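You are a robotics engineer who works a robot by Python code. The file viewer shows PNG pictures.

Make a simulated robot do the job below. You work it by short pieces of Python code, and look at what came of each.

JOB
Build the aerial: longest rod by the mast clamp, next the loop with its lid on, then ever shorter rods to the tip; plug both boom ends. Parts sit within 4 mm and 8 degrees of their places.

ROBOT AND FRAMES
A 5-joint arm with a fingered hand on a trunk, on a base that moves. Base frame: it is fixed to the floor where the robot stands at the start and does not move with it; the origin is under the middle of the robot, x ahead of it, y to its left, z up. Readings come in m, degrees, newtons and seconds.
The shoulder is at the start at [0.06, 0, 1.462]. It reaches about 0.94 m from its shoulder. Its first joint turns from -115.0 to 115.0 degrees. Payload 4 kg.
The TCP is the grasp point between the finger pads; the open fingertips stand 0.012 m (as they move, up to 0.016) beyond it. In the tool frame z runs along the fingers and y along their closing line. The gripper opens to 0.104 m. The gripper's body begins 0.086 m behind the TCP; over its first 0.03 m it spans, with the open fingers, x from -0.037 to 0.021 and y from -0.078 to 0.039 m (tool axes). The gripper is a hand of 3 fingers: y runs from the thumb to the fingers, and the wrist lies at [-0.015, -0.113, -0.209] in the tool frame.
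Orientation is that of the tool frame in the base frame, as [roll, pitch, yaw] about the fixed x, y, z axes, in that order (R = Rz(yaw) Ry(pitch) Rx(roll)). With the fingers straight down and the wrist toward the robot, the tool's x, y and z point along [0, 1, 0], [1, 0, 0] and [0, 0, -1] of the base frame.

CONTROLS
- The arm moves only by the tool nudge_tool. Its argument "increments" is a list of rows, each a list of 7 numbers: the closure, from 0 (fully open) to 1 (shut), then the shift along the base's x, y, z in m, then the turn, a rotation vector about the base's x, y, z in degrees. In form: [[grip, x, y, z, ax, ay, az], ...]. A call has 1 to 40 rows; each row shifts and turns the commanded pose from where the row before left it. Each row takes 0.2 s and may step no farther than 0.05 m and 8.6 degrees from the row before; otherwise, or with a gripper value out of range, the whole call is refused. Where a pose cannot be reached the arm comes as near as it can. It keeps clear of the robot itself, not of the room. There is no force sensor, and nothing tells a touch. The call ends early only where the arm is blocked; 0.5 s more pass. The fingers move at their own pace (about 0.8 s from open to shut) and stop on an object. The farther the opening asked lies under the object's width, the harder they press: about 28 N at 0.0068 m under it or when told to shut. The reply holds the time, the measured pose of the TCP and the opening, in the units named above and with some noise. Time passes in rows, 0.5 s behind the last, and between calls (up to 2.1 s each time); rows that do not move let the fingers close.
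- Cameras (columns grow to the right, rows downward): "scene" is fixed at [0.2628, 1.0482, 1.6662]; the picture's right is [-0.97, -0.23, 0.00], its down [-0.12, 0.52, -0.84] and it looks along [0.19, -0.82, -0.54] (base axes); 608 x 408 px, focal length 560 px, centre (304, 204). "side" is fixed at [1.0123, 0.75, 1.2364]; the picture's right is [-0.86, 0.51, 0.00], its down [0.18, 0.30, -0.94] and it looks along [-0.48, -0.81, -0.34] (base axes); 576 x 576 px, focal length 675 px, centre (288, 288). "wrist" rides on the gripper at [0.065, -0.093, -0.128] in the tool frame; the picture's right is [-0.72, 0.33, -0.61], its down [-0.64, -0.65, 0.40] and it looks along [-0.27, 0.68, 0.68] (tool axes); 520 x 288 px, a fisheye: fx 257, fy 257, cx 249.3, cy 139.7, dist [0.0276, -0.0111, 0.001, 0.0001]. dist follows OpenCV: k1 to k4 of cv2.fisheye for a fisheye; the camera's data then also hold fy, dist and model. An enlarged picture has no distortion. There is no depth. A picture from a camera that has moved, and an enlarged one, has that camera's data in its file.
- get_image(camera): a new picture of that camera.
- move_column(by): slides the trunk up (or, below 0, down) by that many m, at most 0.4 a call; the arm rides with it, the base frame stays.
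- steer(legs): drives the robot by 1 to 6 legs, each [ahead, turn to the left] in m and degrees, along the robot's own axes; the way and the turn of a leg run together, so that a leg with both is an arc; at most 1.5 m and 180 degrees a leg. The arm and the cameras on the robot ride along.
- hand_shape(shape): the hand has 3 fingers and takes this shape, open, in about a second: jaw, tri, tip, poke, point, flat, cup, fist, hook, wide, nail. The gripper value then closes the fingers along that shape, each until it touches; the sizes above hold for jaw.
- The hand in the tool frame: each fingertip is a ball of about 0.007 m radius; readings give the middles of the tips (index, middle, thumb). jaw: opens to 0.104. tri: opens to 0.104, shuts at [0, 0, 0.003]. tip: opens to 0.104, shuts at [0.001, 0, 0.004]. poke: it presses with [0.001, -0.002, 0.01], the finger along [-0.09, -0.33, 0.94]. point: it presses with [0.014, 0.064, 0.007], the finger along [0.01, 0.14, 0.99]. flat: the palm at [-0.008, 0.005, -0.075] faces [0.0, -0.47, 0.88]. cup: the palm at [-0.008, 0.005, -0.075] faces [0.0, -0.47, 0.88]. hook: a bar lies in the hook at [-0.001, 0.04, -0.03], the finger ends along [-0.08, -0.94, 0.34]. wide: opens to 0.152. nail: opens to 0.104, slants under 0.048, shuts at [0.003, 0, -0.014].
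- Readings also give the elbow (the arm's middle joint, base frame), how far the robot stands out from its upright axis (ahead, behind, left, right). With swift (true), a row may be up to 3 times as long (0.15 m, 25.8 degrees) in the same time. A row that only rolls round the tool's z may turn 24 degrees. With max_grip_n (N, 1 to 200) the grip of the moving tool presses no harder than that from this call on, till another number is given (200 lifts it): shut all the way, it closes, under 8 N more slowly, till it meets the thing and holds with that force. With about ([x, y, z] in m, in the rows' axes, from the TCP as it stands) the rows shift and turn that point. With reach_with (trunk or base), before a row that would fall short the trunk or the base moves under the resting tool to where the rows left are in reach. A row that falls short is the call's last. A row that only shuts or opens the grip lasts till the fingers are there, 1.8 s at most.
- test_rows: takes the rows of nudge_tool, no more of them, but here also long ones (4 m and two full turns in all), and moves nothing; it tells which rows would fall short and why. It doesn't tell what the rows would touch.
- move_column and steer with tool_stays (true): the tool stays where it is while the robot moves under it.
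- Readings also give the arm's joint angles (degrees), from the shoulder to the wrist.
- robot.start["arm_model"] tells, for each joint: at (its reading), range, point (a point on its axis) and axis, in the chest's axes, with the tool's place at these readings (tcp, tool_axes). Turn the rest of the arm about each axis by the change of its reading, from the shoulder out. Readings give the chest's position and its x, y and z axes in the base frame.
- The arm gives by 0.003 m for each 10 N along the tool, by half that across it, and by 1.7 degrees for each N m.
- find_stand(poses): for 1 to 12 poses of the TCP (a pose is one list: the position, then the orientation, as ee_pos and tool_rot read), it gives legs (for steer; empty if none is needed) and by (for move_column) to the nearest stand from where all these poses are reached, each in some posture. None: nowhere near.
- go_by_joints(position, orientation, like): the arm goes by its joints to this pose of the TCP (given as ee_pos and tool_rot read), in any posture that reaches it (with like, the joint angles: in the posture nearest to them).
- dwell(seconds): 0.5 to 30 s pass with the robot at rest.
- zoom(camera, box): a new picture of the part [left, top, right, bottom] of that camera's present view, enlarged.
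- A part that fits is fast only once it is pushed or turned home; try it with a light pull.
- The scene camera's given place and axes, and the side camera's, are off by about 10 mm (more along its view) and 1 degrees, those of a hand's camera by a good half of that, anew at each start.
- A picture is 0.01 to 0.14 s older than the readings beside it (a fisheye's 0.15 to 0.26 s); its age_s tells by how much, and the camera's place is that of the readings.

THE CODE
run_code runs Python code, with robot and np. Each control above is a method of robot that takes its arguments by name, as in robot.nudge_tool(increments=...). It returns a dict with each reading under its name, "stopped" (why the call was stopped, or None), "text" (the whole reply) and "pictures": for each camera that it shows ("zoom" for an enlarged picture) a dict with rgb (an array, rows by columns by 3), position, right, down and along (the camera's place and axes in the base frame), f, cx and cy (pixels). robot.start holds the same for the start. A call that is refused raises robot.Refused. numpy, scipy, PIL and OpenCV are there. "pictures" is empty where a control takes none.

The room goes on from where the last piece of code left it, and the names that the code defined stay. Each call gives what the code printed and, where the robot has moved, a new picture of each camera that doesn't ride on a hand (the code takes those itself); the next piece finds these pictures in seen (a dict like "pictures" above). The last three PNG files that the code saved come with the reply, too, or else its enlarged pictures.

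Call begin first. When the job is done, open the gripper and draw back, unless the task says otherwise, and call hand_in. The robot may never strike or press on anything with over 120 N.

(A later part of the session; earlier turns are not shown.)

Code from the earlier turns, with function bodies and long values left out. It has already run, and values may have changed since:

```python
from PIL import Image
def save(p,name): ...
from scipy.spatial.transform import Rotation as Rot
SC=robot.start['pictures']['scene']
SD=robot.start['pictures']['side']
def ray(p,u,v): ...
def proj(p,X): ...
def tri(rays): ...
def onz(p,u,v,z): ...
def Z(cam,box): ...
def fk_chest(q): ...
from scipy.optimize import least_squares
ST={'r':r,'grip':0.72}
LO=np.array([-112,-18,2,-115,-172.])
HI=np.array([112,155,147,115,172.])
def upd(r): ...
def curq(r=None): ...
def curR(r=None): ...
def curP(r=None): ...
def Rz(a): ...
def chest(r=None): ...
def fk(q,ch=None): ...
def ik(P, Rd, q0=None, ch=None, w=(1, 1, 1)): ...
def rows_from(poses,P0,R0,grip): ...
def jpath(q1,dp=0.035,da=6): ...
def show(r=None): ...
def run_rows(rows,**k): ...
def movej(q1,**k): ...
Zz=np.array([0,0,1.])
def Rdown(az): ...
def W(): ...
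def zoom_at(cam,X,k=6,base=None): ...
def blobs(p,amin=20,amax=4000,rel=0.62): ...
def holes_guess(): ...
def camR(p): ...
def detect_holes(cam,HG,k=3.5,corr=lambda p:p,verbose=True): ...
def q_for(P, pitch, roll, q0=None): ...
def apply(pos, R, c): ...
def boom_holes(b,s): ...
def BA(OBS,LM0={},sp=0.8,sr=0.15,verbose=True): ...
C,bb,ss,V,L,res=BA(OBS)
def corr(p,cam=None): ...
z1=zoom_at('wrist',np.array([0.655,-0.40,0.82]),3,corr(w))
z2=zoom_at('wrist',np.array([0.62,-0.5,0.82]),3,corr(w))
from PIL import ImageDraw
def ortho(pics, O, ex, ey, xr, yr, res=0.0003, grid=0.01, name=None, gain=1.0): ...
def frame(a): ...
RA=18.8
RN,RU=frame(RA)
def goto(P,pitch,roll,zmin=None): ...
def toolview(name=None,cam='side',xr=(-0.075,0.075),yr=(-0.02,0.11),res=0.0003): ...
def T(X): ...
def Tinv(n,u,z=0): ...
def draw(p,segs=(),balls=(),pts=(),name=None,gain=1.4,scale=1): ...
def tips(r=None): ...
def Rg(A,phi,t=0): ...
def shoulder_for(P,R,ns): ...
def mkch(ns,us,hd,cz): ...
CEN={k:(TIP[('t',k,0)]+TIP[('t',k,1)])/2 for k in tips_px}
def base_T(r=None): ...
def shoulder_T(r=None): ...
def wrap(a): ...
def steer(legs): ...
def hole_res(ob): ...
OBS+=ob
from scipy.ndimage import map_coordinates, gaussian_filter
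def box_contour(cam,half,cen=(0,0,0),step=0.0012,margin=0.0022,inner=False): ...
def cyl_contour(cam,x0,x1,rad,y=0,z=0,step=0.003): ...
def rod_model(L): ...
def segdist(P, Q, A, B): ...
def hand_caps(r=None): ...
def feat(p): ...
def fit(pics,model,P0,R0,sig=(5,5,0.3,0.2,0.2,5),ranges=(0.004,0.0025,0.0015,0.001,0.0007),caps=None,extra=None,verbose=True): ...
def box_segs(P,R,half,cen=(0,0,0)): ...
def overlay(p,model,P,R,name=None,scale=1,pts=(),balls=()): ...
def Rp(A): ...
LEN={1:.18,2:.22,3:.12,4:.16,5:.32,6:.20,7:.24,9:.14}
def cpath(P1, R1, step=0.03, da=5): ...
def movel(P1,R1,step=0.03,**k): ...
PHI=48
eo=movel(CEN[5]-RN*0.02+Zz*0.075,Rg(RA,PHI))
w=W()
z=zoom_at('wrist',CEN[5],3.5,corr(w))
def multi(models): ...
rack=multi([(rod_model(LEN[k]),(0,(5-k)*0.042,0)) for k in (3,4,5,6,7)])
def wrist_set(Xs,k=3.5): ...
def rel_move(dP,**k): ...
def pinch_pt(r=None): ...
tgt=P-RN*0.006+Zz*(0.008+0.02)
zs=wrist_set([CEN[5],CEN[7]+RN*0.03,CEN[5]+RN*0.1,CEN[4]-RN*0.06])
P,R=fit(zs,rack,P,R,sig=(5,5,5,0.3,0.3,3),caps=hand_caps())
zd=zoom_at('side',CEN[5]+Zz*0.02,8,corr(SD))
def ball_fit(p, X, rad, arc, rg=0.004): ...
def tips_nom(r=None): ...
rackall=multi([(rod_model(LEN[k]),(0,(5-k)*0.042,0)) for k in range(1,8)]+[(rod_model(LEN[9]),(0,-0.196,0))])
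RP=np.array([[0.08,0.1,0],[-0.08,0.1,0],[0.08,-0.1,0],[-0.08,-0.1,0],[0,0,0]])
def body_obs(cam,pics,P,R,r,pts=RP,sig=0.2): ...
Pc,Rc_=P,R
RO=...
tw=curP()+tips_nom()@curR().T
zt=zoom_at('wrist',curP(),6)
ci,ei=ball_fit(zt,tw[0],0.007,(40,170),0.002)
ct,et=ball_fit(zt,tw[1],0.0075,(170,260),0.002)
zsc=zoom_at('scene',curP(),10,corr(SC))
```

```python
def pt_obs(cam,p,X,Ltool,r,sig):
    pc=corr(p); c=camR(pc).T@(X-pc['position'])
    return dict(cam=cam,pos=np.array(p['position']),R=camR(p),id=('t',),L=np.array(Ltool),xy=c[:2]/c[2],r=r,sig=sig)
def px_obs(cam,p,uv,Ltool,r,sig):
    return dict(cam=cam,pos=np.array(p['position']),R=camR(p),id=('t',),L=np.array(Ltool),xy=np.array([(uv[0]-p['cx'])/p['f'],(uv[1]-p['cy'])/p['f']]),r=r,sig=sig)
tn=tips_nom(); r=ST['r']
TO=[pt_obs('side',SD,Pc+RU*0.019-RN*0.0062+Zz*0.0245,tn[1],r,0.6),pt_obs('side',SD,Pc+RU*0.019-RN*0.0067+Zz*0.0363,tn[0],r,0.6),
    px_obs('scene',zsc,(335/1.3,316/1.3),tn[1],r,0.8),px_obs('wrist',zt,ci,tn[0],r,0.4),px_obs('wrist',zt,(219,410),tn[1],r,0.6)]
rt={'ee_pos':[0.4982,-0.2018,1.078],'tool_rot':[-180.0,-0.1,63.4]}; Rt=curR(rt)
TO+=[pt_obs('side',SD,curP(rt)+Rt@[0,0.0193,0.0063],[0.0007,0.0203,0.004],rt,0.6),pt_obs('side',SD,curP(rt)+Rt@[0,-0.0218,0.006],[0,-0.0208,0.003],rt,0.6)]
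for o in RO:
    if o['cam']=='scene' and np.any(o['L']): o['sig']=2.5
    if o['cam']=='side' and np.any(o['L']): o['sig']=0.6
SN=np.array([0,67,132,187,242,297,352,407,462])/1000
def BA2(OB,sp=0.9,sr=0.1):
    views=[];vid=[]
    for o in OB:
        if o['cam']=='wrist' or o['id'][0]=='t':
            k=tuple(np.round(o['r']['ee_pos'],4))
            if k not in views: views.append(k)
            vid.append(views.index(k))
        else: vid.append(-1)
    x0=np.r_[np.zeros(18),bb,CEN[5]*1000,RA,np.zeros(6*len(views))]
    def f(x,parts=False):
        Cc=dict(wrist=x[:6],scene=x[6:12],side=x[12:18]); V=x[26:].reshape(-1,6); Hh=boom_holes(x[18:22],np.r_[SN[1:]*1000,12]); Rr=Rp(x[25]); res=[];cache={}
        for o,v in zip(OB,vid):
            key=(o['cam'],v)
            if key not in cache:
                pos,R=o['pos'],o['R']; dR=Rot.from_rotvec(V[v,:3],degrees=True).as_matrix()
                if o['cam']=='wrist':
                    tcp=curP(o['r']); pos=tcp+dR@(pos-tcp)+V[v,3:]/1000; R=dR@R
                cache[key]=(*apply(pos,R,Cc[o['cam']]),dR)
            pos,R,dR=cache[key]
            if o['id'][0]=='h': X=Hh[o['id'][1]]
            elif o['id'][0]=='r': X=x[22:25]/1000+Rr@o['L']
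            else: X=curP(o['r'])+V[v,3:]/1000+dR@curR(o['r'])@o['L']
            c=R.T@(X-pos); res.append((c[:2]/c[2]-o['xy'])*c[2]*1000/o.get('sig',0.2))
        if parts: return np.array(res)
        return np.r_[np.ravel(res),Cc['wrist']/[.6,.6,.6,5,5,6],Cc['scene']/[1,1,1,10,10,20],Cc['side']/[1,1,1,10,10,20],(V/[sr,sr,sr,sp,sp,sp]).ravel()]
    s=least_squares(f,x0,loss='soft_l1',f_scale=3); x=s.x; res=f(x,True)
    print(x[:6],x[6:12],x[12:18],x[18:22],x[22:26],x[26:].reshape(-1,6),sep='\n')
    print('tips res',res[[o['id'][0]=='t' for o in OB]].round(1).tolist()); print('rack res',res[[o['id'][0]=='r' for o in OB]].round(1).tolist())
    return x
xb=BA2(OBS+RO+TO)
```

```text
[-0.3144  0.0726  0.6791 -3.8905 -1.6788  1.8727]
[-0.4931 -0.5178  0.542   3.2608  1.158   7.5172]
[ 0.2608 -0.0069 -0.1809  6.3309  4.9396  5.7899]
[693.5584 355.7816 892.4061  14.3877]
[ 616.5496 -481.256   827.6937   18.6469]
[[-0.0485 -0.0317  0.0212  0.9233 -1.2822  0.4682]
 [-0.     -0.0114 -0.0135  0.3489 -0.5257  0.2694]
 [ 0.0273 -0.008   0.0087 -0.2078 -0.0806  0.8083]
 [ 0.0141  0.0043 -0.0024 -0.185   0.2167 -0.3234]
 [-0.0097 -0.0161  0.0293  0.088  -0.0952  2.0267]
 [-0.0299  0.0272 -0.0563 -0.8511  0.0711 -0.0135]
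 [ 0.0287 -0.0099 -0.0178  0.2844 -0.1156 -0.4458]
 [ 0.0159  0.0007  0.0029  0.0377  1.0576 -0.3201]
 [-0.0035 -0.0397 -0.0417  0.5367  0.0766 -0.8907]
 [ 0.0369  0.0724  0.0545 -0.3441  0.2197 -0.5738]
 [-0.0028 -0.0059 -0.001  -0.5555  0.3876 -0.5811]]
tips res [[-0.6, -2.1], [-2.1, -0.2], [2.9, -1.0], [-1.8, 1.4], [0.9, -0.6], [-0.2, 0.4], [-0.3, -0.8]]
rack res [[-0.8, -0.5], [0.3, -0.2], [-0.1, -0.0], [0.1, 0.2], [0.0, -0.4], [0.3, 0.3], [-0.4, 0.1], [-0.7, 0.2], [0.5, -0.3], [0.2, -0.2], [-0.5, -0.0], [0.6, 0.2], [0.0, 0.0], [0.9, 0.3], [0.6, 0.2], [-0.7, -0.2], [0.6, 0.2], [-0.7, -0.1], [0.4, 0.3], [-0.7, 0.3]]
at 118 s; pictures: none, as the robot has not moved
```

```python
for o in TO[:5]: o['L']=np.array(o['L'])+[0,0.0009*np.sign(o['L'][1]),0]
xb=BA2(OBS+RO+TO)
C=dict(wrist=xb[:6],scene=xb[6:12],side=xb[12:18]); bb=xb[18:22]; ss=np.r_[SN[1:]*1000,12]; HG=boom_holes(bb,ss); SLOT=(HG[0::2]+HG[1::2])/2
BA_=bb[3]; RA=xb[25]; RN,RU=frame(RA); RC=xb[22:25]/1000
RU_OFF={1:.168,2:.126,3:.084,4:.042,5:0,6:-.042,7:-.084,8:-.14,9:-.196}
CEN={k:RC+RU*v for k,v in RU_OFF.items()}
PIN=np.array([0.0,0,0.0045])
def pinch_pt(r=None): return curP(r)+curR(r)@PIN
def look_rack(model,P,R,sig=(5,5,5,0.3,0.3,3)):
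    zs=wrist_set([P,P-RU*0.07+RN*0.03,P+RN*0.09,P+RU*0.04-RN*0.06])
    P,R=fit(zs,model,P,R,sig=sig,caps=hand_caps()); print('part',P,'pinch in part frame',(R.T@(pinch_pt()-P)*1000).round(2),'tool y in part',(R.T@curR()[:,1]).round(3))
    return P,R,zs
P,R,zs=look_rack(rack,CEN[5],Rp(RA))
rel_move(P+R@[-0.006,0,0.016]-pinch_pt()); upd(robot.dwell(seconds=0.5)); show()
P,R,zs=look_rack(rack,P,R)
overlay(zs[0],rack,P,R,'a.png',scale=1.3)
zd=zoom_at('side',CEN[5]+Zz*0.02,8,corr(SD))
ortho([zd],P+RU*0.019,-RN,Zz,(-0.04,0.06),(-0.02,0.06),res=0.00015,grid=0.005,name='b.png',gain=1.5)
```

```text
[-0.3128  0.0738  0.6752 -3.88   -1.7554  1.7602]
[-0.4974 -0.518   0.534   3.2495  0.982   7.4307]
[ 0.2639 -0.0122 -0.1822  6.4299  4.9108  5.8126]
[693.5355 355.8227 892.5026  14.3839]
[ 616.5633 -481.2474  827.8049   18.6434]
[[-0.0469 -0.0324  0.0214  0.9313 -1.3182  0.451 ]
 [-0.0003 -0.011  -0.014   0.3272 -0.5576  0.2544]
 [ 0.028  -0.0067  0.0088 -0.2716 -0.0532  0.7867]
 [ 0.0138  0.0031 -0.0014 -0.1336  0.1952 -0.3105]
 [-0.0101 -0.0175  0.0287  0.1496 -0.1136  2.0334]
 [-0.0277  0.0286 -0.057  -0.922   0.1575 -0.0199]
 [ 0.0303 -0.0098 -0.0174  0.2717 -0.1101 -0.4849]
 [ 0.0163 -0.0001  0.0028  0.0815  1.0867 -0.3163]
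 [ 0.0059 -0.0427 -0.0395  0.5765  0.063  -0.8751]
 [ 0.0367  0.0733  0.0541 -0.3855  0.1964 -0.5778]
 [-0.0028 -0.0059 -0.001  -0.5578  0.378  -0.5138]]
tips res [[-0.7, -1.5], [-2.1, -0.5], [2.3, -0.5], [-1.1, -0.1], [0.4, 0.8], [-0.2, 0.4], [-0.3, -0.8]]
rack res [[-0.8, -0.5], [0.3, -0.2], [-0.1, 0.0], [0.1, 0.2], [-0.0, -0.3], [0.3, 0.3], [-0.4, 0.1], [-0.7, 0.2], [0.5, -0.3], [0.2, -0.2], [-0.5, -0.0], [0.6, 0.2], [0.0, -0.0], [1.0, 0.3], [0.6, 0.2], [-0.7, -0.2], [0.6, 0.2], [-0.7, -0.1], [0.4, 0.3], [-0.6, 0.2]]
fit dx [-0.56 -0.23  0.77 -0.15  0.06  0.05] n 838 inl 625 med 0.092
part [ 0.616  -0.4813  0.8286] pinch in part frame [-4.92  0.39 26.32] tool y in part [-0.006 -1.     0.001]
t 119.6 stop None P [0.6088, -0.4795, 0.8483] rot [179.7, -48.1, -18.7] gap 0.0229 q [49.2 77.1 51.8 -6.9 61.6] base [0.1515, 0.2745, -15.0] cz 1.1304
fit dx [-0.09  0.31 -0.53 -0.02  0.03 -0.1 ] n 739 inl 589 med 0.101
part [ 0.616 -0.481  0.828] pinch in part frame [-3.94 -0.98 17.24] tool y in part [-0.004 -1.     0.001]
at 120 s; pictures: scene, side, a.png, b.png
```

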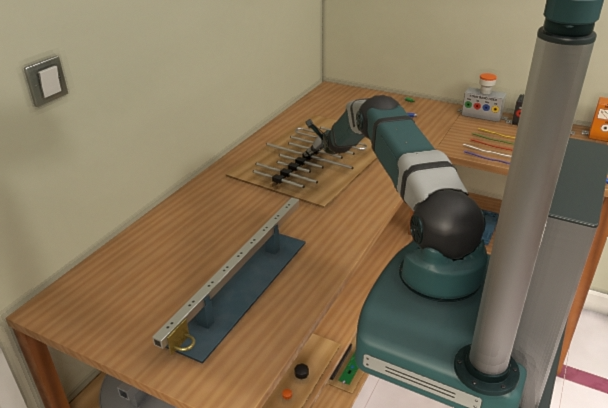

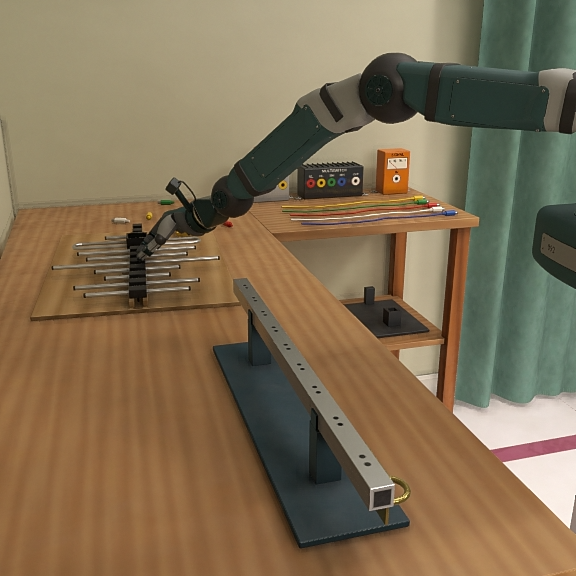

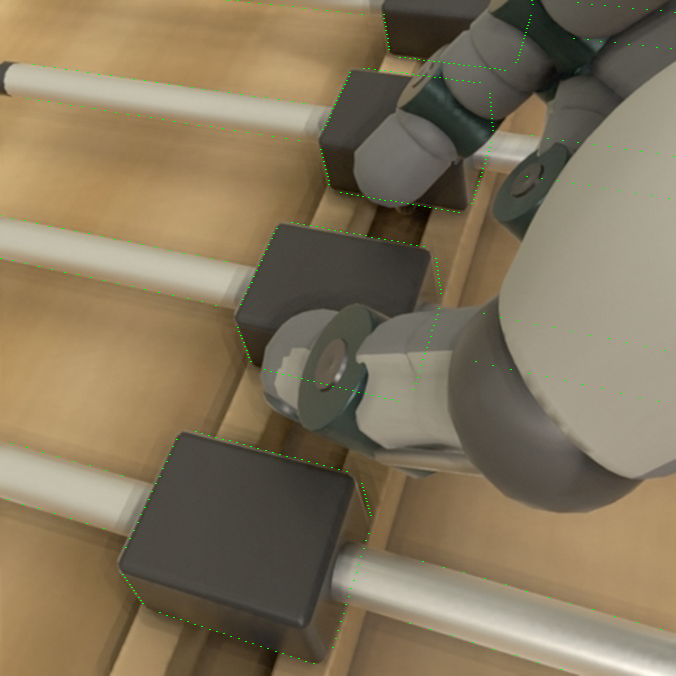

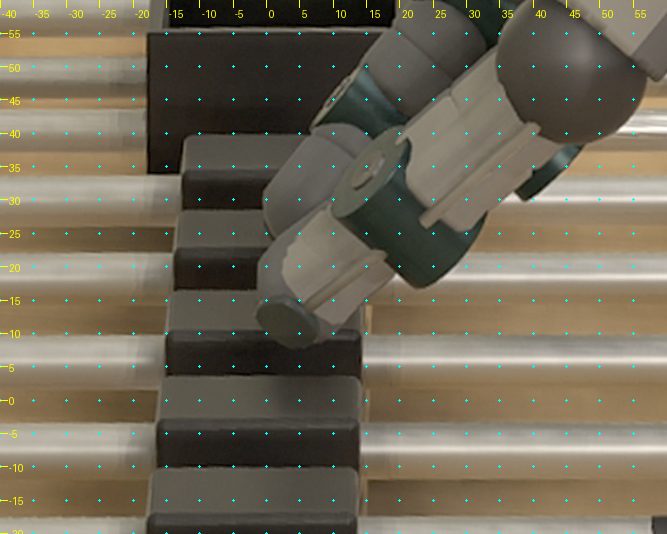

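```python
def nudge(d,grip=None,n=1,**k):
    # small shift that keeps to the arm's own 5-joint freedom
    if grip is not None: ST['grip']=grip
    P0,R0,_=fk(curq()); ps,eo=cpath(P0+np.array(d),R0,step=max(np.linalg.norm(d)/n,1e-4)*1.001)
    r=run_rows(rows_from(ps[1:],*ps[0],ST['grip']),**k); return r
def off(P,R): return R.T@(pinch_pt()-P)
d=np.array([-0.005,0,0.010])-off(P,R); nudge(R@d,n=2); show()
P,R,zs=look_rack(rack,P,R)
d=np.array([-0.005,0,0.0042])-off(P,R); print(d); nudge(R@d,n=3); show()
P,R,zs=look_rack(rack,P,R)
overlay(zs[0],rack,P,R,'a.png',scale=1.3)
zd=zoom_at('side',CEN[5]+Zz*0.02,8,corr(SD))
ortho([zd],P+RU*0.019,-RN,Zz,(-0.04,0.06),(-0.02,0.06),res=0.00015,grid=0.005,name='b.png',gain=1.5)
```

```text
t 120.4 stop None P [0.6071, -0.4784, 0.8423] rot [179.7, -48.2, -18.7] gap 0.0229 q [49.2 77.8 51.5 -7.3 61.6] base [0.1515, 0.2745, -15.0] cz 1.1304
fit dx [ 1.78 -0.81 -2.28  0.02 -0.05  0.03] n 713 inl 573 med 0.1
part [ 0.6174 -0.4823  0.8258] pinch in part frame [-7.66  0.35 13.53] tool y in part [-0.004 -1.     0.001]
[ 0.0027 -0.0003 -0.0093]
t 121.3 stop None P [0.611, -0.4797, 0.8317] rot [179.7, -48.2, -18.6] gap 0.0229 q [49.1 79.9 48.8 -6.6 61.6] base [0.1515, 0.2745, -15.0] cz 1.1304
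fit dx [ 0.01 -0.87 -0.82  0.03  0.11  0.01] n 549 inl 369 med 0.148
part [ 0.6171 -0.4831  0.8249] pinch in part frame [-3.56  1.27  3.75] tool y in part [-0.003 -1.     0.001]
at 121 s; pictures: scene, side, a.png, b.png
```

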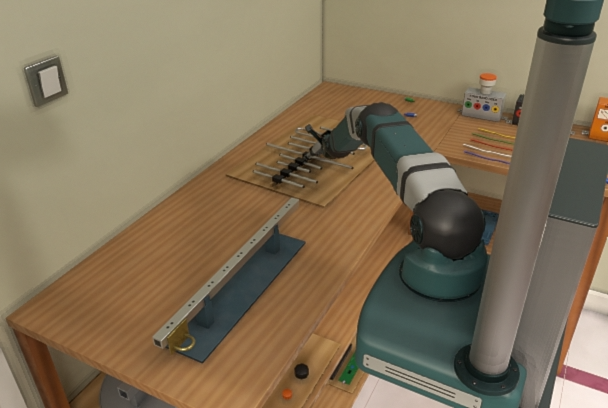

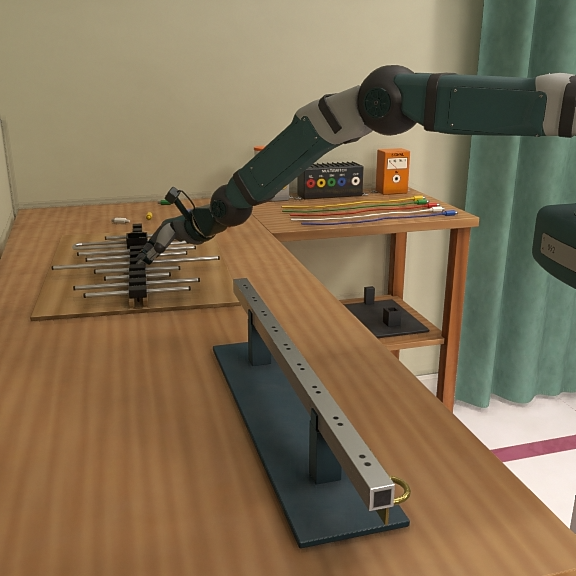

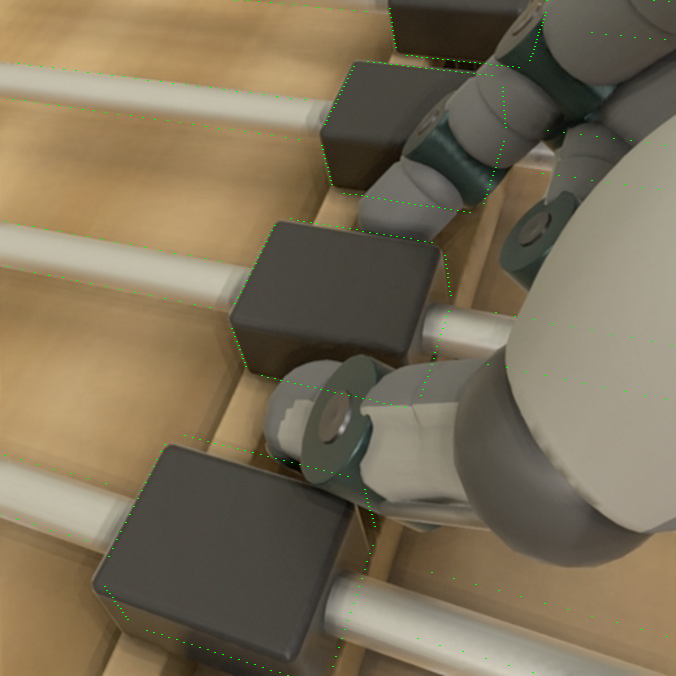

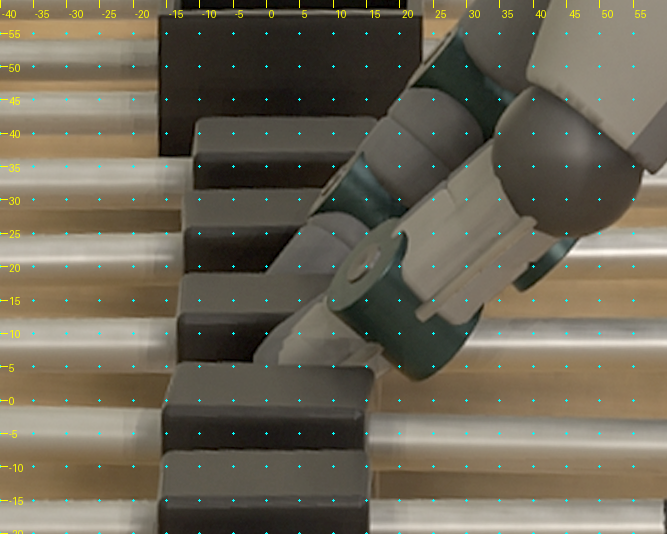

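```python
def settle(s=0.5): return upd(robot.dwell(seconds=s))
settle()
P,R,zs=look_rack(rod_model(.32),CEN[5],Rp(RA),sig=(5,5,0.5,0.2,0.2,3))
nudge([0,0,0.0015]); settle()
ST['grip']=1.0
r=upd(robot.nudge_tool(increments=[[1.0,0,0,0,0,0,0]],max_grip_n=18)); settle(); show(); print(ST['r']['fingertips'])
P,R,zs=look_rack(rod_model(.32),P,R,sig=(5,5,0.5,0.2,2,3))
nudge([0,0,0.03],n=6); settle(); show()
w=W(); save(w,'c.png')
zs=wrist_set([pinch_pt()]); save(zs[0],'a.png')
zd=zoom_at('side',CEN[5]+Zz*0.03,3.5,corr(SD)); save(zd,'b.png')
```

```text
fit dx [ 0.24 -0.86 -0.29 -0.01  0.   -0.04] n 193 inl 133 med 0.073
part [ 0.6165 -0.4821  0.8275] pinch in part frame [-2.88  0.56  1.19] tool y in part [-0.002 -1.     0.003]
t 124.3 stop None P [0.6099, -0.4808, 0.8335] rot [179.7, -48.2, -18.6] gap 0.0152 q [49.1 79.8 48.9 -6.6 61.6] base [0.1515, 0.2745, -15.0] cz 1.1304
[[0.0025, 0.015, 0.0039], [-0.0091, -0.0036, -0.0555], [-0.0004, -0.0161, 0.0029]]
fit dx [ 1.28  0.78 -0.28 -0.01  0.48  3.29] n 196 inl 150 med 0.103
part [ 0.618  -0.4818  0.8272] pinch in part frame [-4.74 -1.39  3.23] tool y in part [-0.06  -0.998  0.003]
t 126.5 stop None P [0.6104, -0.481, 0.8618] rot [179.7, -48.2, -18.6] gap 0.0152 q [49.1 75.6 52.1 -5.6 61.6] base [0.1515, 0.2745, -15.0] cz 1.1304
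at 127 s; pictures: scene, side, c.png, a.png, b.png
```

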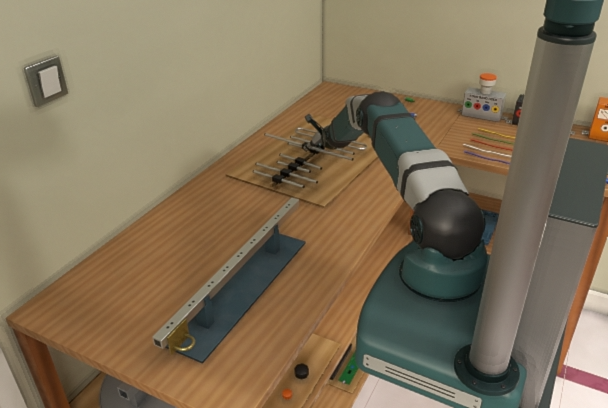

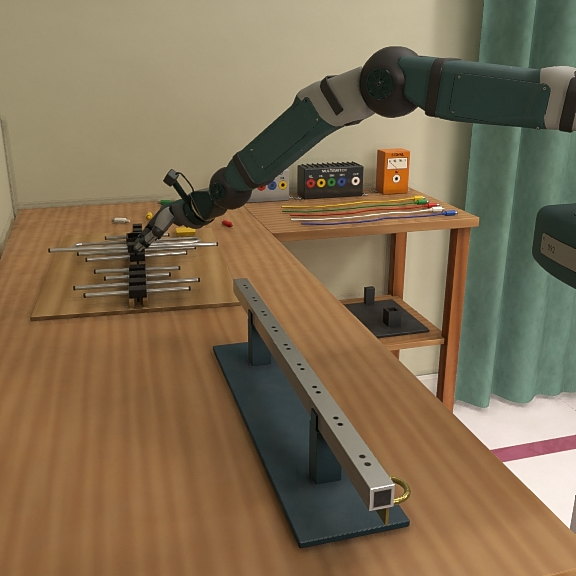

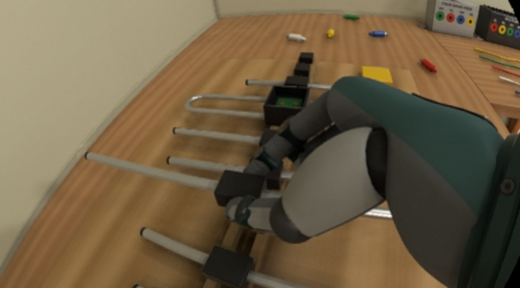

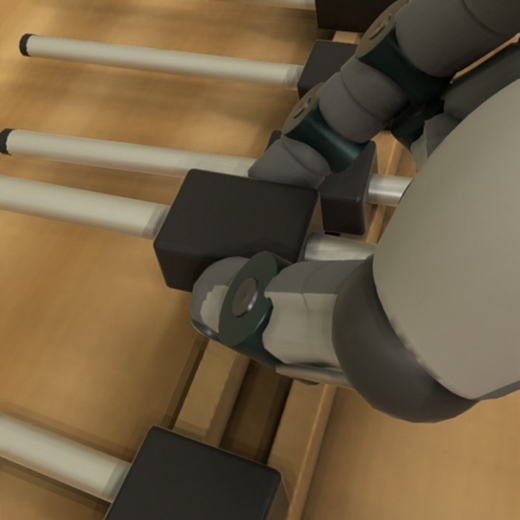

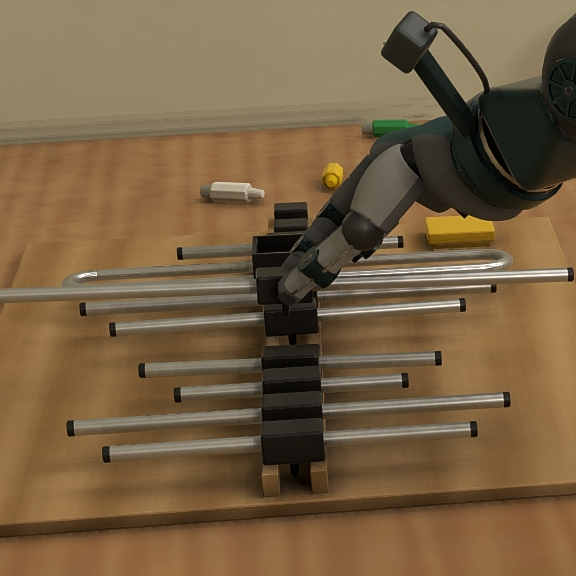

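```python
nudge([0,0,0.07],n=5); settle(1.0); show()
def rod_pics(P,R,L,cam='wrist'):
    if cam=='wrist':
        w=corr(W()); out=[zoom_at('wrist',P,5,w)]
        for s in (0.05,L/2-0.02,-L/2+0.02):
            X=P+R[:,0]*s; u,v=proj(w,X)
            if 0<u<520 and 0<v<288: out.append(zoom_at('wrist',X,4,w))
        return out
    b=corr({'side':SD,'scene':SC}[cam]); return [zoom_at(cam,P+R[:,0]*s,6,b) for s in ((0,) if L<0.15 else (-L/2+0.07,0,L/2-0.07))]
Pg=P+Zz*0.099
pw=rod_pics(Pg,R,.32); m=rod_model(.32)
Pw,Rw=fit(pw,m,Pg,R,sig=(3,3,3,5,5,5),caps=hand_caps())
def eul(R,A): return Rot.from_matrix(Rp(A).T@R).as_euler('xyz',degrees=True).round(2)
print('wrist',Pw,eul(Rw,RA),'pinch',off(Pw,Rw)*1000)
ps=rod_pics(Pw,Rw,.32,'side')+rod_pics(Pw,Rw,.32,'scene')
Ps,Rs=fit(ps,m,Pw,Rw,sig=(3,3,3,5,5,5),caps=hand_caps()); print('fixed',Ps,eul(Rs,RA),'pinch',off(Ps,Rs)*1000)
Pa,Ra=fit(ps+pw,m,Pw,Rw,sig=(3,3,3,5,5,5),caps=hand_caps()); print('all',Pa,eul(Ra,RA),'pinch',off(Pa,Ra)*1000)
overlay(pw[0],m,Pw,Rw,'a.png',scale=1.3); overlay(ps[1],m,Ps,Rs,'b.png',scale=1.3); overlay(ps[4],m,Ps,Rs,'c.png',scale=1.3)
```

```text
t 128.9 stop None P [0.6104, -0.4807, 0.9318] rot [179.9, -48.2, -18.9] gap 0.0152 q [49.1 66.9 57.2 -2.1 61.6] base [0.1515, 0.2745, -15.0] cz 1.1304
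fit dx [ 1.66 -2.75 -0.62 -0.05 -2.3  -2.28] n 192 inl 179 med 0.059
wrist [ 0.6188 -0.4849  0.9256] [-0.03 -1.82  0.97] pinch [-5.8588  1.3554  3.3996]
fit dx [-1.89  2.17  3.46  2.52  0.6  -0.53] n 853 inl 560 med 0.168
fixed [ 0.6176 -0.4822  0.929 ] [ 2.51 -1.21  0.45] pinch [-3.963  -0.85   -0.0668]
fit dx [-1.85  2.39  3.55  2.12  0.56 -0.4 ] n 1044 inl 706 med 0.159
all [ 0.6177 -0.482   0.9291] [ 2.1  -1.25  0.58] pinch [-4.0042 -1.0688 -0.1538]
at 129 s; pictures: scene, side, a.png, b.png, c.png
```

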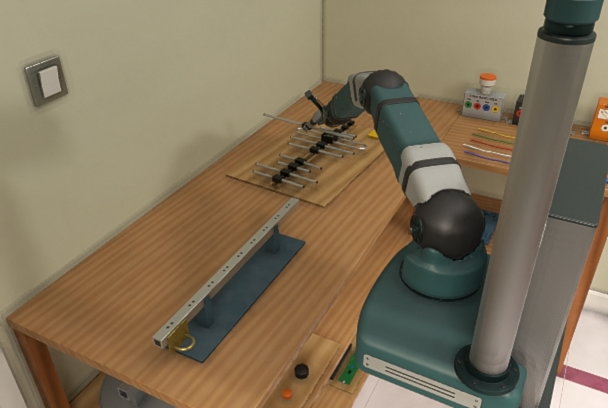

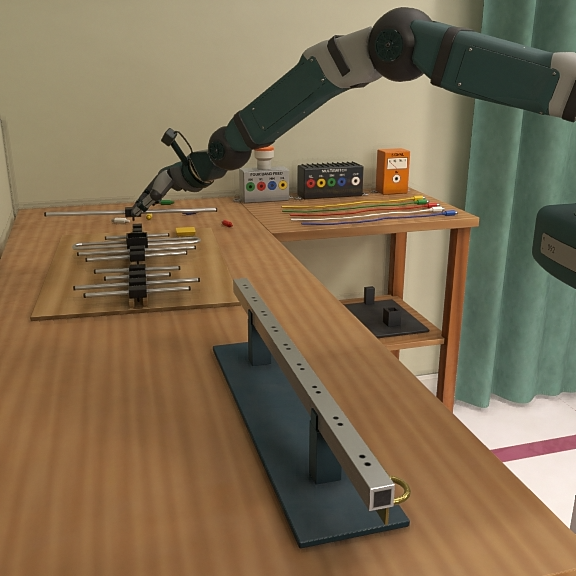

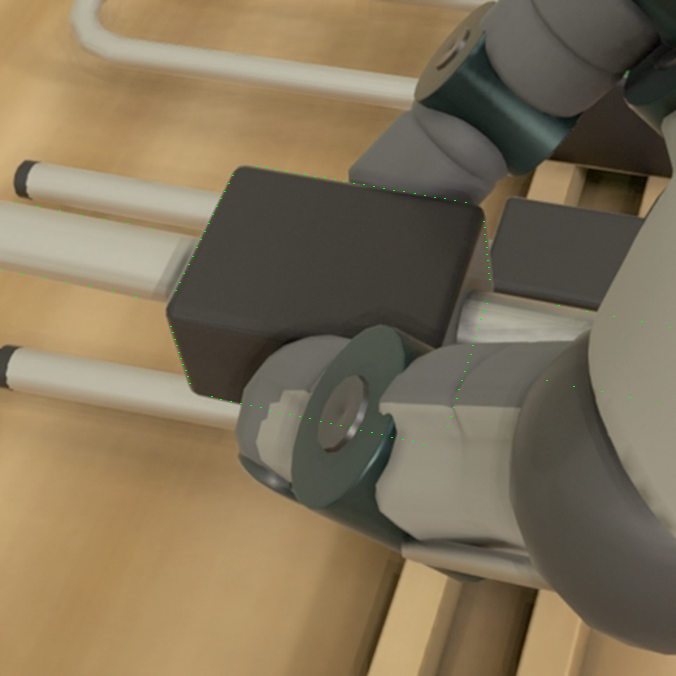

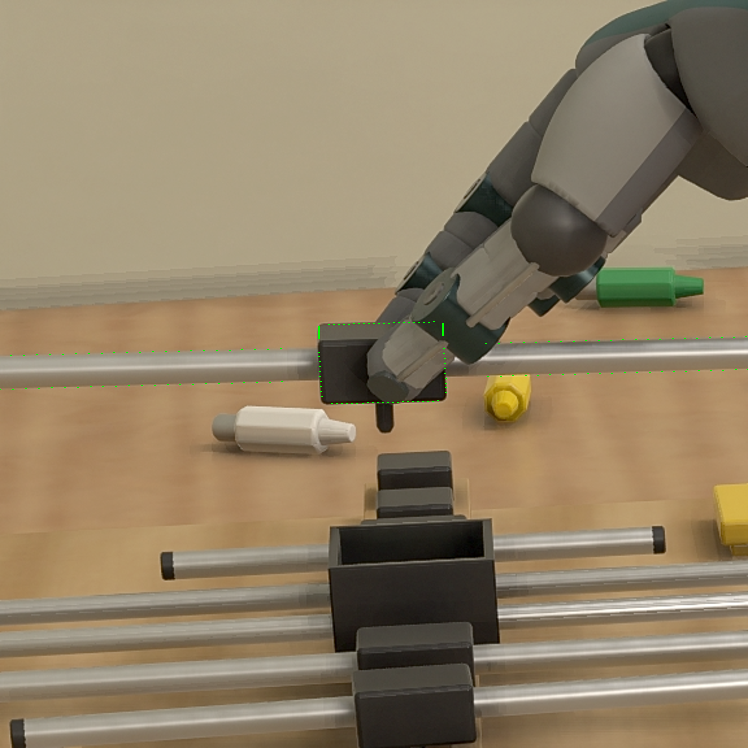

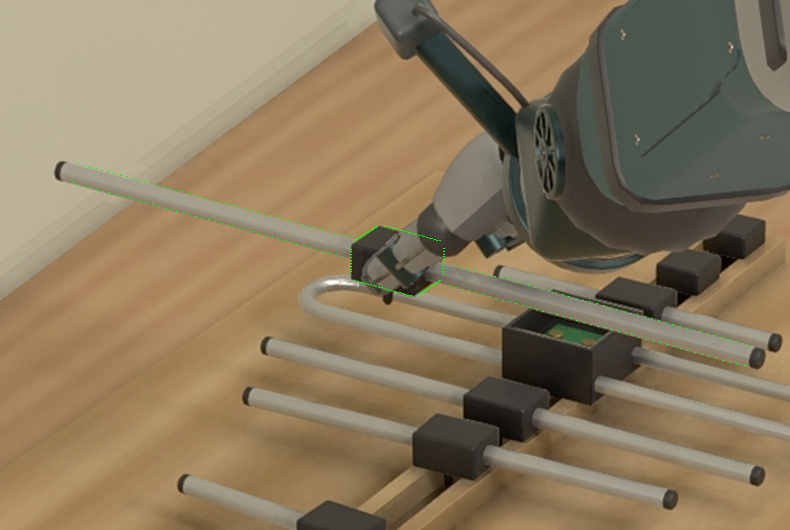

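```python
HOLD={}
def set_hold(P,R): HOLD['p']=curR().T@(P-curP()); HOLD['R']=curR().T@R
def held(): return curP()+curR()@HOLD['p'],curR()@HOLD['R']
def tool_for(P,R): Rt=R@HOLD['R'].T; return P-Rt@HOLD['p'],Rt
set_hold(Pa,Ra)
def carry(q1=0,dist=0.52,z=1.06):
    q=curq(); pitch=q[1:4].sum(); c,Rc=chest(); sh=c+Rc@[0.06,0,0]
    d=curP()-sh; d[2]=0; d/=np.linalg.norm(d); X=sh+d*dist; X[2]=z
    qq,e=q_for(X,pitch,q[4]); assert e<1 and (qq>LO).all() and (qq<HI).all(),qq
    ps=jpath(qq); assert min(p[2] for p,_ in ps)>curP()[2]-0.005 or min(p[2] for p,_ in ps)>1.0
    movej(qq,da=5); qq=curq(); qq[0]=q1; movej(qq,da=5); show()
LANE=0.025
def turn_to(h):
    d=wrap(h-base_T()[2])
    if abs(d)>0.4: steer([[0,d]])
def to_lane():
    n,u,h=base_T()
    if n>LANE+0.012:
        assert abs(h)<40
        steer([[-(n-LANE)/np.cos(np.radians(h)),0]])
def along_lane(u1,n1=LANE):
    n,u,h=base_T(); dn,du=n1-n,u1-u
    if abs(du)<0.004: return
    sg=1 if du<0 else -1
    hd=np.degrees(np.arctan2(sg*du,sg*dn)); hd=np.clip(hd,-98,-82)
    turn_to(hd); n,u,h=base_T(); steer([[(u1-u)/np.sin(np.radians(h)),0]])
def stand_place(Pt,Rt):
    s,d=shoulder_for(Pt,Rt,LANE); print('want shoulder',s,d)
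    to_lane(); along_lane(s[1]+0.06)
    s2,d=shoulder_for(Pt,Rt,shoulder_T()[0]); e=s2[1]-shoulder_T()[1]
    if abs(e)>0.008: steer([[-e,0]])
    print('shoulder',shoulder_T(),'wanted',s2)
Pt,Rt=tool_for(SLOT[0]+Zz*0.008,Rp(BA_))
carry()
stand_place(Pt,Rt)
```

```text
t 135.9 stop None P [0.7174, 0.1606, 1.0592] rot [179.5, -48.0, 30.7] gap 0.0146 q [  0.    8.6 137.4 -23.8  61.5] base [0.1515, 0.2745, -15.0] cz 1.1304
want shoulder [0.025  1.0646] 0.5780803993204545
steer [[-0.055, 0.0]] -> [ 0.0232  0.3051 -0.77  ] None t 137.1
steer [[0.0, -89.356]] -> [  0.0245   0.3024 -89.67  ] None t 141.2
steer [[-0.822, 0.0]] -> [  0.025    1.1234 -90.37  ] None t 145.6
shoulder [0.0247 1.0634 1.1302] wanted [0.0247 1.065 ]
at 146 s; pictures: scene, side
```

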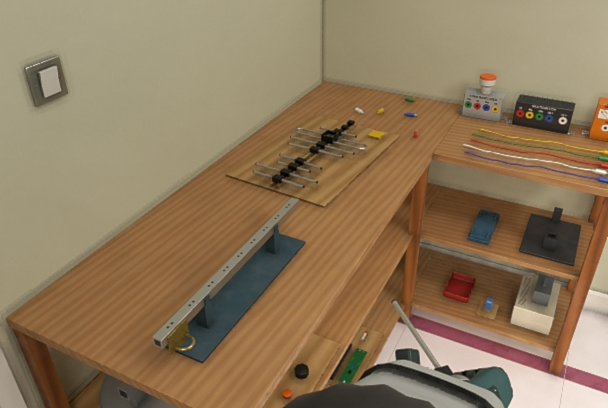

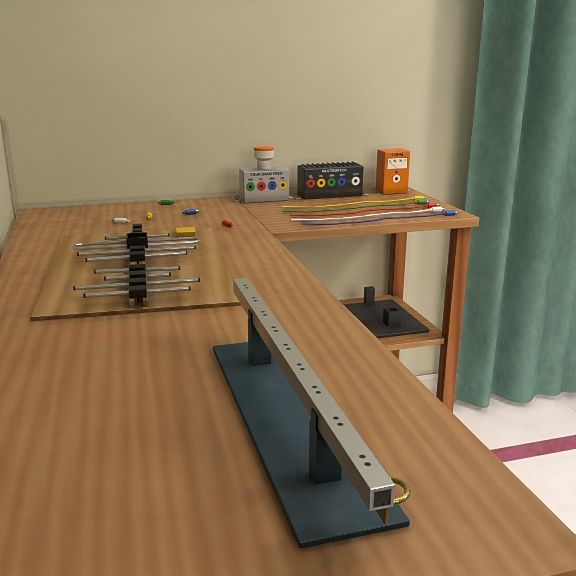

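```python
def move_part(P,R,joint=False,step=0.03):
    Pt,Rt=tool_for(P,R); bias=fk(curq())[0]-curP()
    if joint:
        q,e,eo=ik(Pt,Rt); assert e<0.001; ps=jpath(q); assert min(p[2] for p,_ in ps)>min(Pt[2],curP()[2])-0.01; movej(q,da=5)
    else: eo=movel(Pt+bias,Rt,step)
    print('orientation left over',eo.round(2))
RB=Rp(BA_)
q=curq(); q[0]=-44; movej(q,da=5)
move_part(SLOT[0]+Zz*0.10,RB,joint=True); move_part(SLOT[0]+Zz*0.045,RB); settle(1.0); show()
def measure_held(L,model=None,cams=('side','scene'),sig=(2,2,2,3,3,3)):
    m=model or rod_model(L); P,R=held(); pw=rod_pics(P,R,L); pics={'wrist':pw}
    for c in cams: pics[c]=rod_pics(P,R,L,c)
    Pa,Ra=fit(sum(pics.values(),[]),m,P,R,sig=sig,caps=hand_caps()); print('held',T(Pa),eul(Ra,BA_),'pinch',(off(Pa,Ra)*1000).round(1))
    return Pa,Ra,pics
Pa,Ra,pics=measure_held(.32)
for cam in ('wrist','side','scene'):
    ob=detect_holes(cam,HG,k=4 if cam=='wrist' else 6,corr=corr); print(hole_res(ob)[:4].round(2).tolist())
overlay(pics['wrist'][0],m,Pa,Ra,'a.png',scale=1.3,pts=HG[:4]); overlay(pics['side'][1],m,Pa,Ra,'b.png',scale=1.3,pts=HG[:4]); overlay(pics['scene'][1],m,Pa,Ra,'c.png',scale=1.3,pts=HG[:4])
```

```text
orientation left over [ 0.01 -0.03  0.05]
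orientation left over [-0.04  0.08 -0.14]
t 153.2 stop None P [0.6846, 0.3577, 0.9413] rot [176.2, -46.9, -12.4] gap 0.0146 q [-42.4  55.3  79.9 -14.1  58.6] base [0.3034, 1.0776, -104.8] cz 1.1302
fit dx [ 0.54 -1.01 -1.47 -2.62  0.84  3.18] n 435 inl 354 med 0.08
held [0.5817 0.5169 0.9369] [-3.    0.96  3.26] pinch [-4.6  0.1  1.3]
wrist [6, 7, 8, 9, 10, 11, 12, 13]
[[-0.08, 0.99], [-0.03, 1.06], [-0.03, 1.3], [-0.1, 1.61]]
side [0, 1, 4, 5, 6, 7, 8, 9, 10, 11, 12, 13, 14, 15, 16, 17]
[[0.0, 0.02], [0.01, 0.08], [0.0, -0.01], [0.01, 0.03]]
scene [6, 7, 8, 9, 10, 11, 12, 13, 14, 15, 16, 17]
[[0.0, -0.01], [0.01, 0.06], [-0.01, -0.02], [0.02, 0.01]]
at 153 s; pictures: scene, side, a.png, b.png, c.png
```

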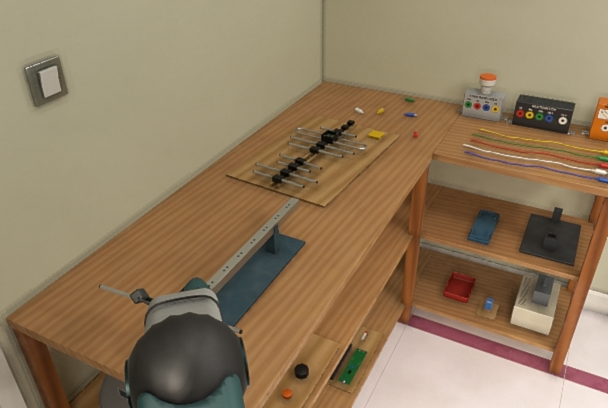

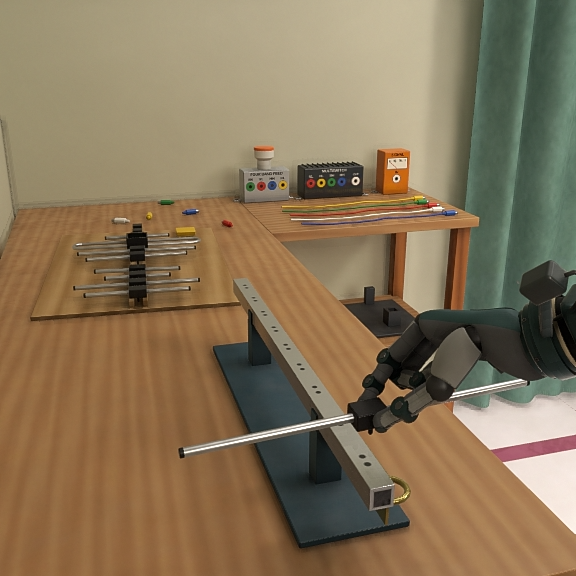

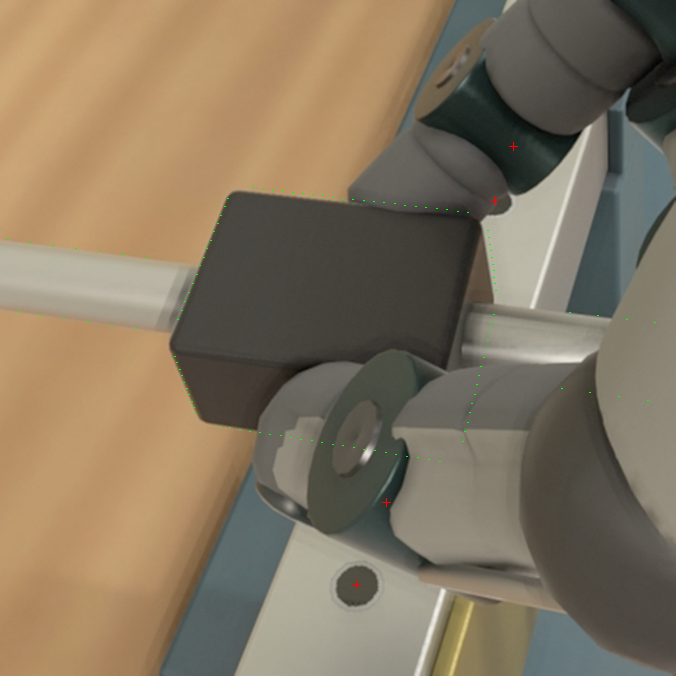

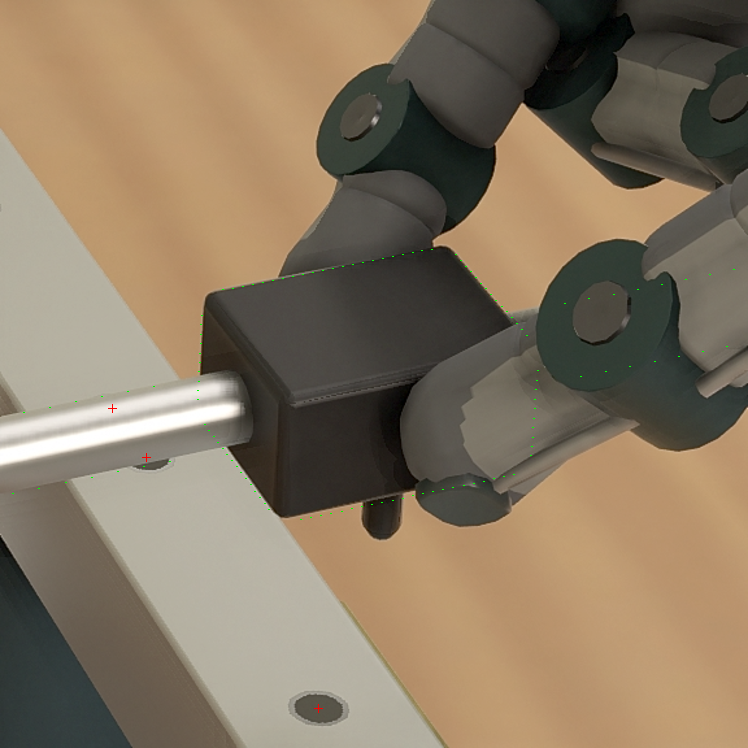

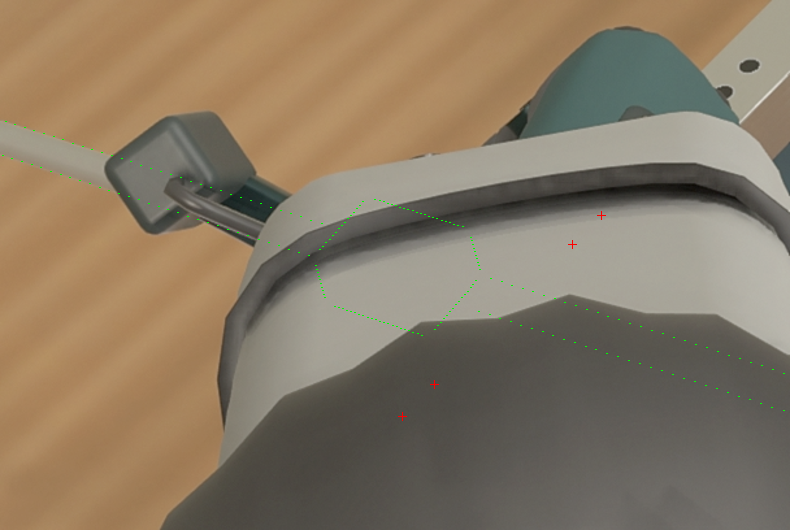

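```python
set_hold(Pa,Ra)
for i in range(2):
    settle(1.5); Pa,Ra,pics=measure_held(.32,cams=('side',)); set_hold(Pa,Ra)
move_part(SLOT[0]+Zz*0.021,RB,step=0.01); settle(1.0); show()
Pa,Ra,pics=measure_held(.32,cams=('side',)); set_hold(Pa,Ra)
def pegs(P,R,d=0.017): return [P+R@[0,s*0.006,-d] for s in (1,-1)]
print('peg tips vs holes',[(T(x-h)*1000).round(1) for x,h in zip(pegs(Pa,Ra),HG[:2])])
overlay(pics['wrist'][0],m,Pa,Ra,'a.png',scale=1.3,pts=HG[:4]); overlay(pics['side'][1],m,Pa,Ra,'b.png',scale=1.3,pts=list(HG[:4])+pegs(Pa,Ra))
```

```text
fit dx [ 0.19 -0.13  0.3  -0.28 -0.38 -0.62] n 336 inl 264 med 0.071
held [0.5819 0.5168 0.9372] [-3.29  0.54  2.66] pinch [-4.8  0.2  1. ]
fit dx [ 0.4   0.    0.12  0.53 -0.18 -1.39] n 339 inl 270 med 0.061
held [0.5823 0.5168 0.9373] [-2.76  0.29  1.29] pinch [-5.2  0.1  0.9]
orientation left over [-0.04  0.07 -0.12]
t 158.2 stop None P [0.6854, 0.3549, 0.9181] rot [179.6, -46.7, -15.9] gap 0.0146 q [-42.4  58.1  77.7 -12.8  60.4] base [0.3034, 1.0776, -104.8] cz 1.1302
fit dx [ 0.4   1.54  0.79  2.49 -1.29  0.2 ] n 359 inl 265 med 0.148
held [0.5842 0.5159 0.9149] [ 2.06 -0.82  0.47] pinch [-5.6 -1.4  0.3]
peg tips vs holes [array([ 1.4, -0.9,  5.6]), array([ 1.5, -0.9,  5.2])]
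at 158 s; pictures: scene, side, a.png, b.png
```

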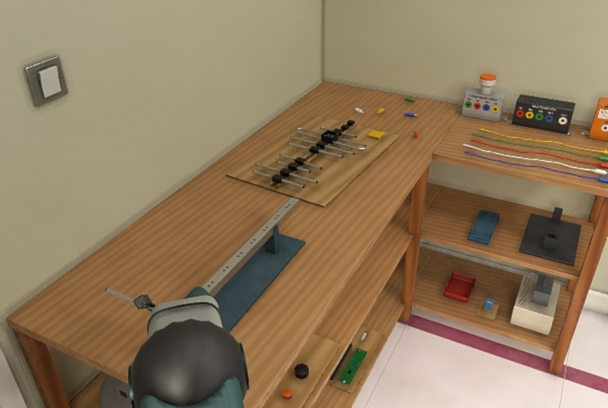

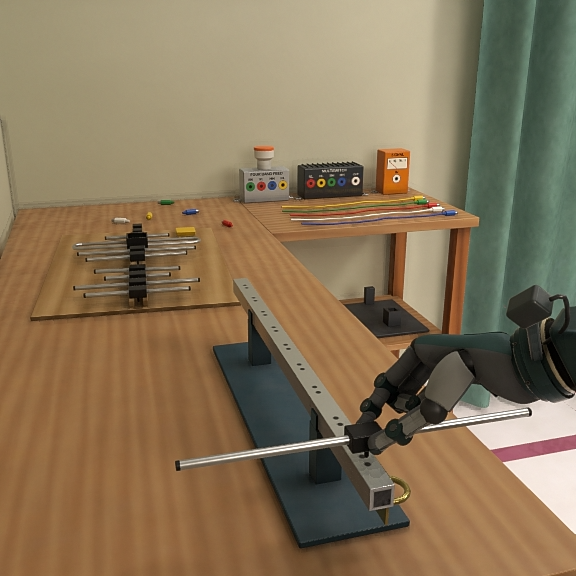

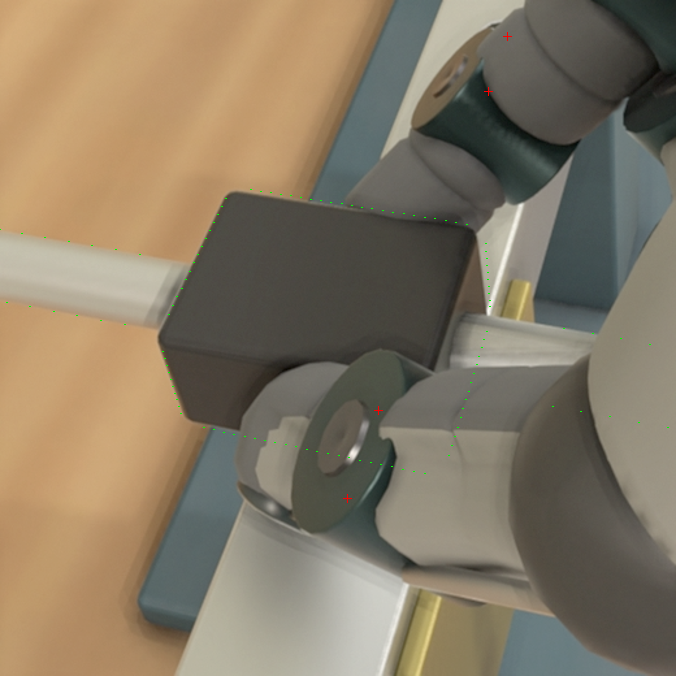

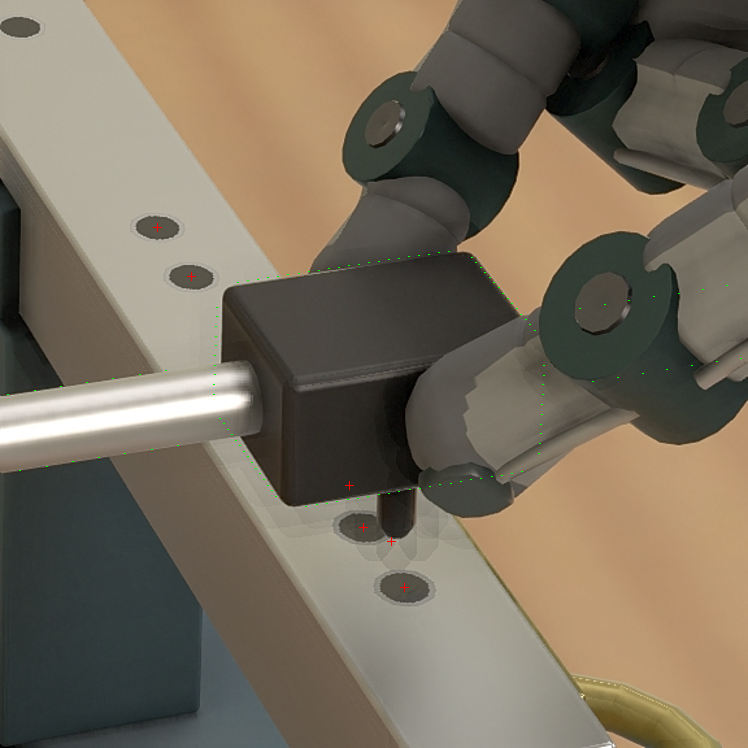

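```python
BN,BU=frame(BA_)
e1=zoom_at('side',SLOT[0]+BU*0.026,6,corr(SD)); e9=zoom_at('side',SLOT[8]-BU*0.02,6,corr(SD)); e9s=zoom_at('scene',SLOT[8]-BU*0.02,6,corr(SC))
i1=ortho([e1],SLOT[0],BN,BU,(-0.02,0.02),(-0.012,0.048),res=0.0001,grid=0.005); i2=ortho([e9],SLOT[8],BN,BU,(-0.02,0.02),(-0.048,0.012),res=0.0001,grid=0.005); i3=ortho([e9s],SLOT[8],BN,BU,(-0.02,0.02),(-0.048,0.012),res=0.0001,grid=0.005)
def hcat(ims,name):
    M=Image.new('RGB',(sum(i.size[0] for i in ims),max(i.size[1] for i in ims))); x=0
    for i in ims: M.paste(i,(x,0)); x+=i.size[0]
    M.save(name)
hcat([i1,i2,i3],'a.png')
ortho([e1],SLOT[0]+BU*0.035,-BN,Zz,(-0.025,0.025),(-0.035,0.01),res=0.0001,grid=0.005,name='b.png')
```

```text
at 158 s; pictures: a.png, b.png
```

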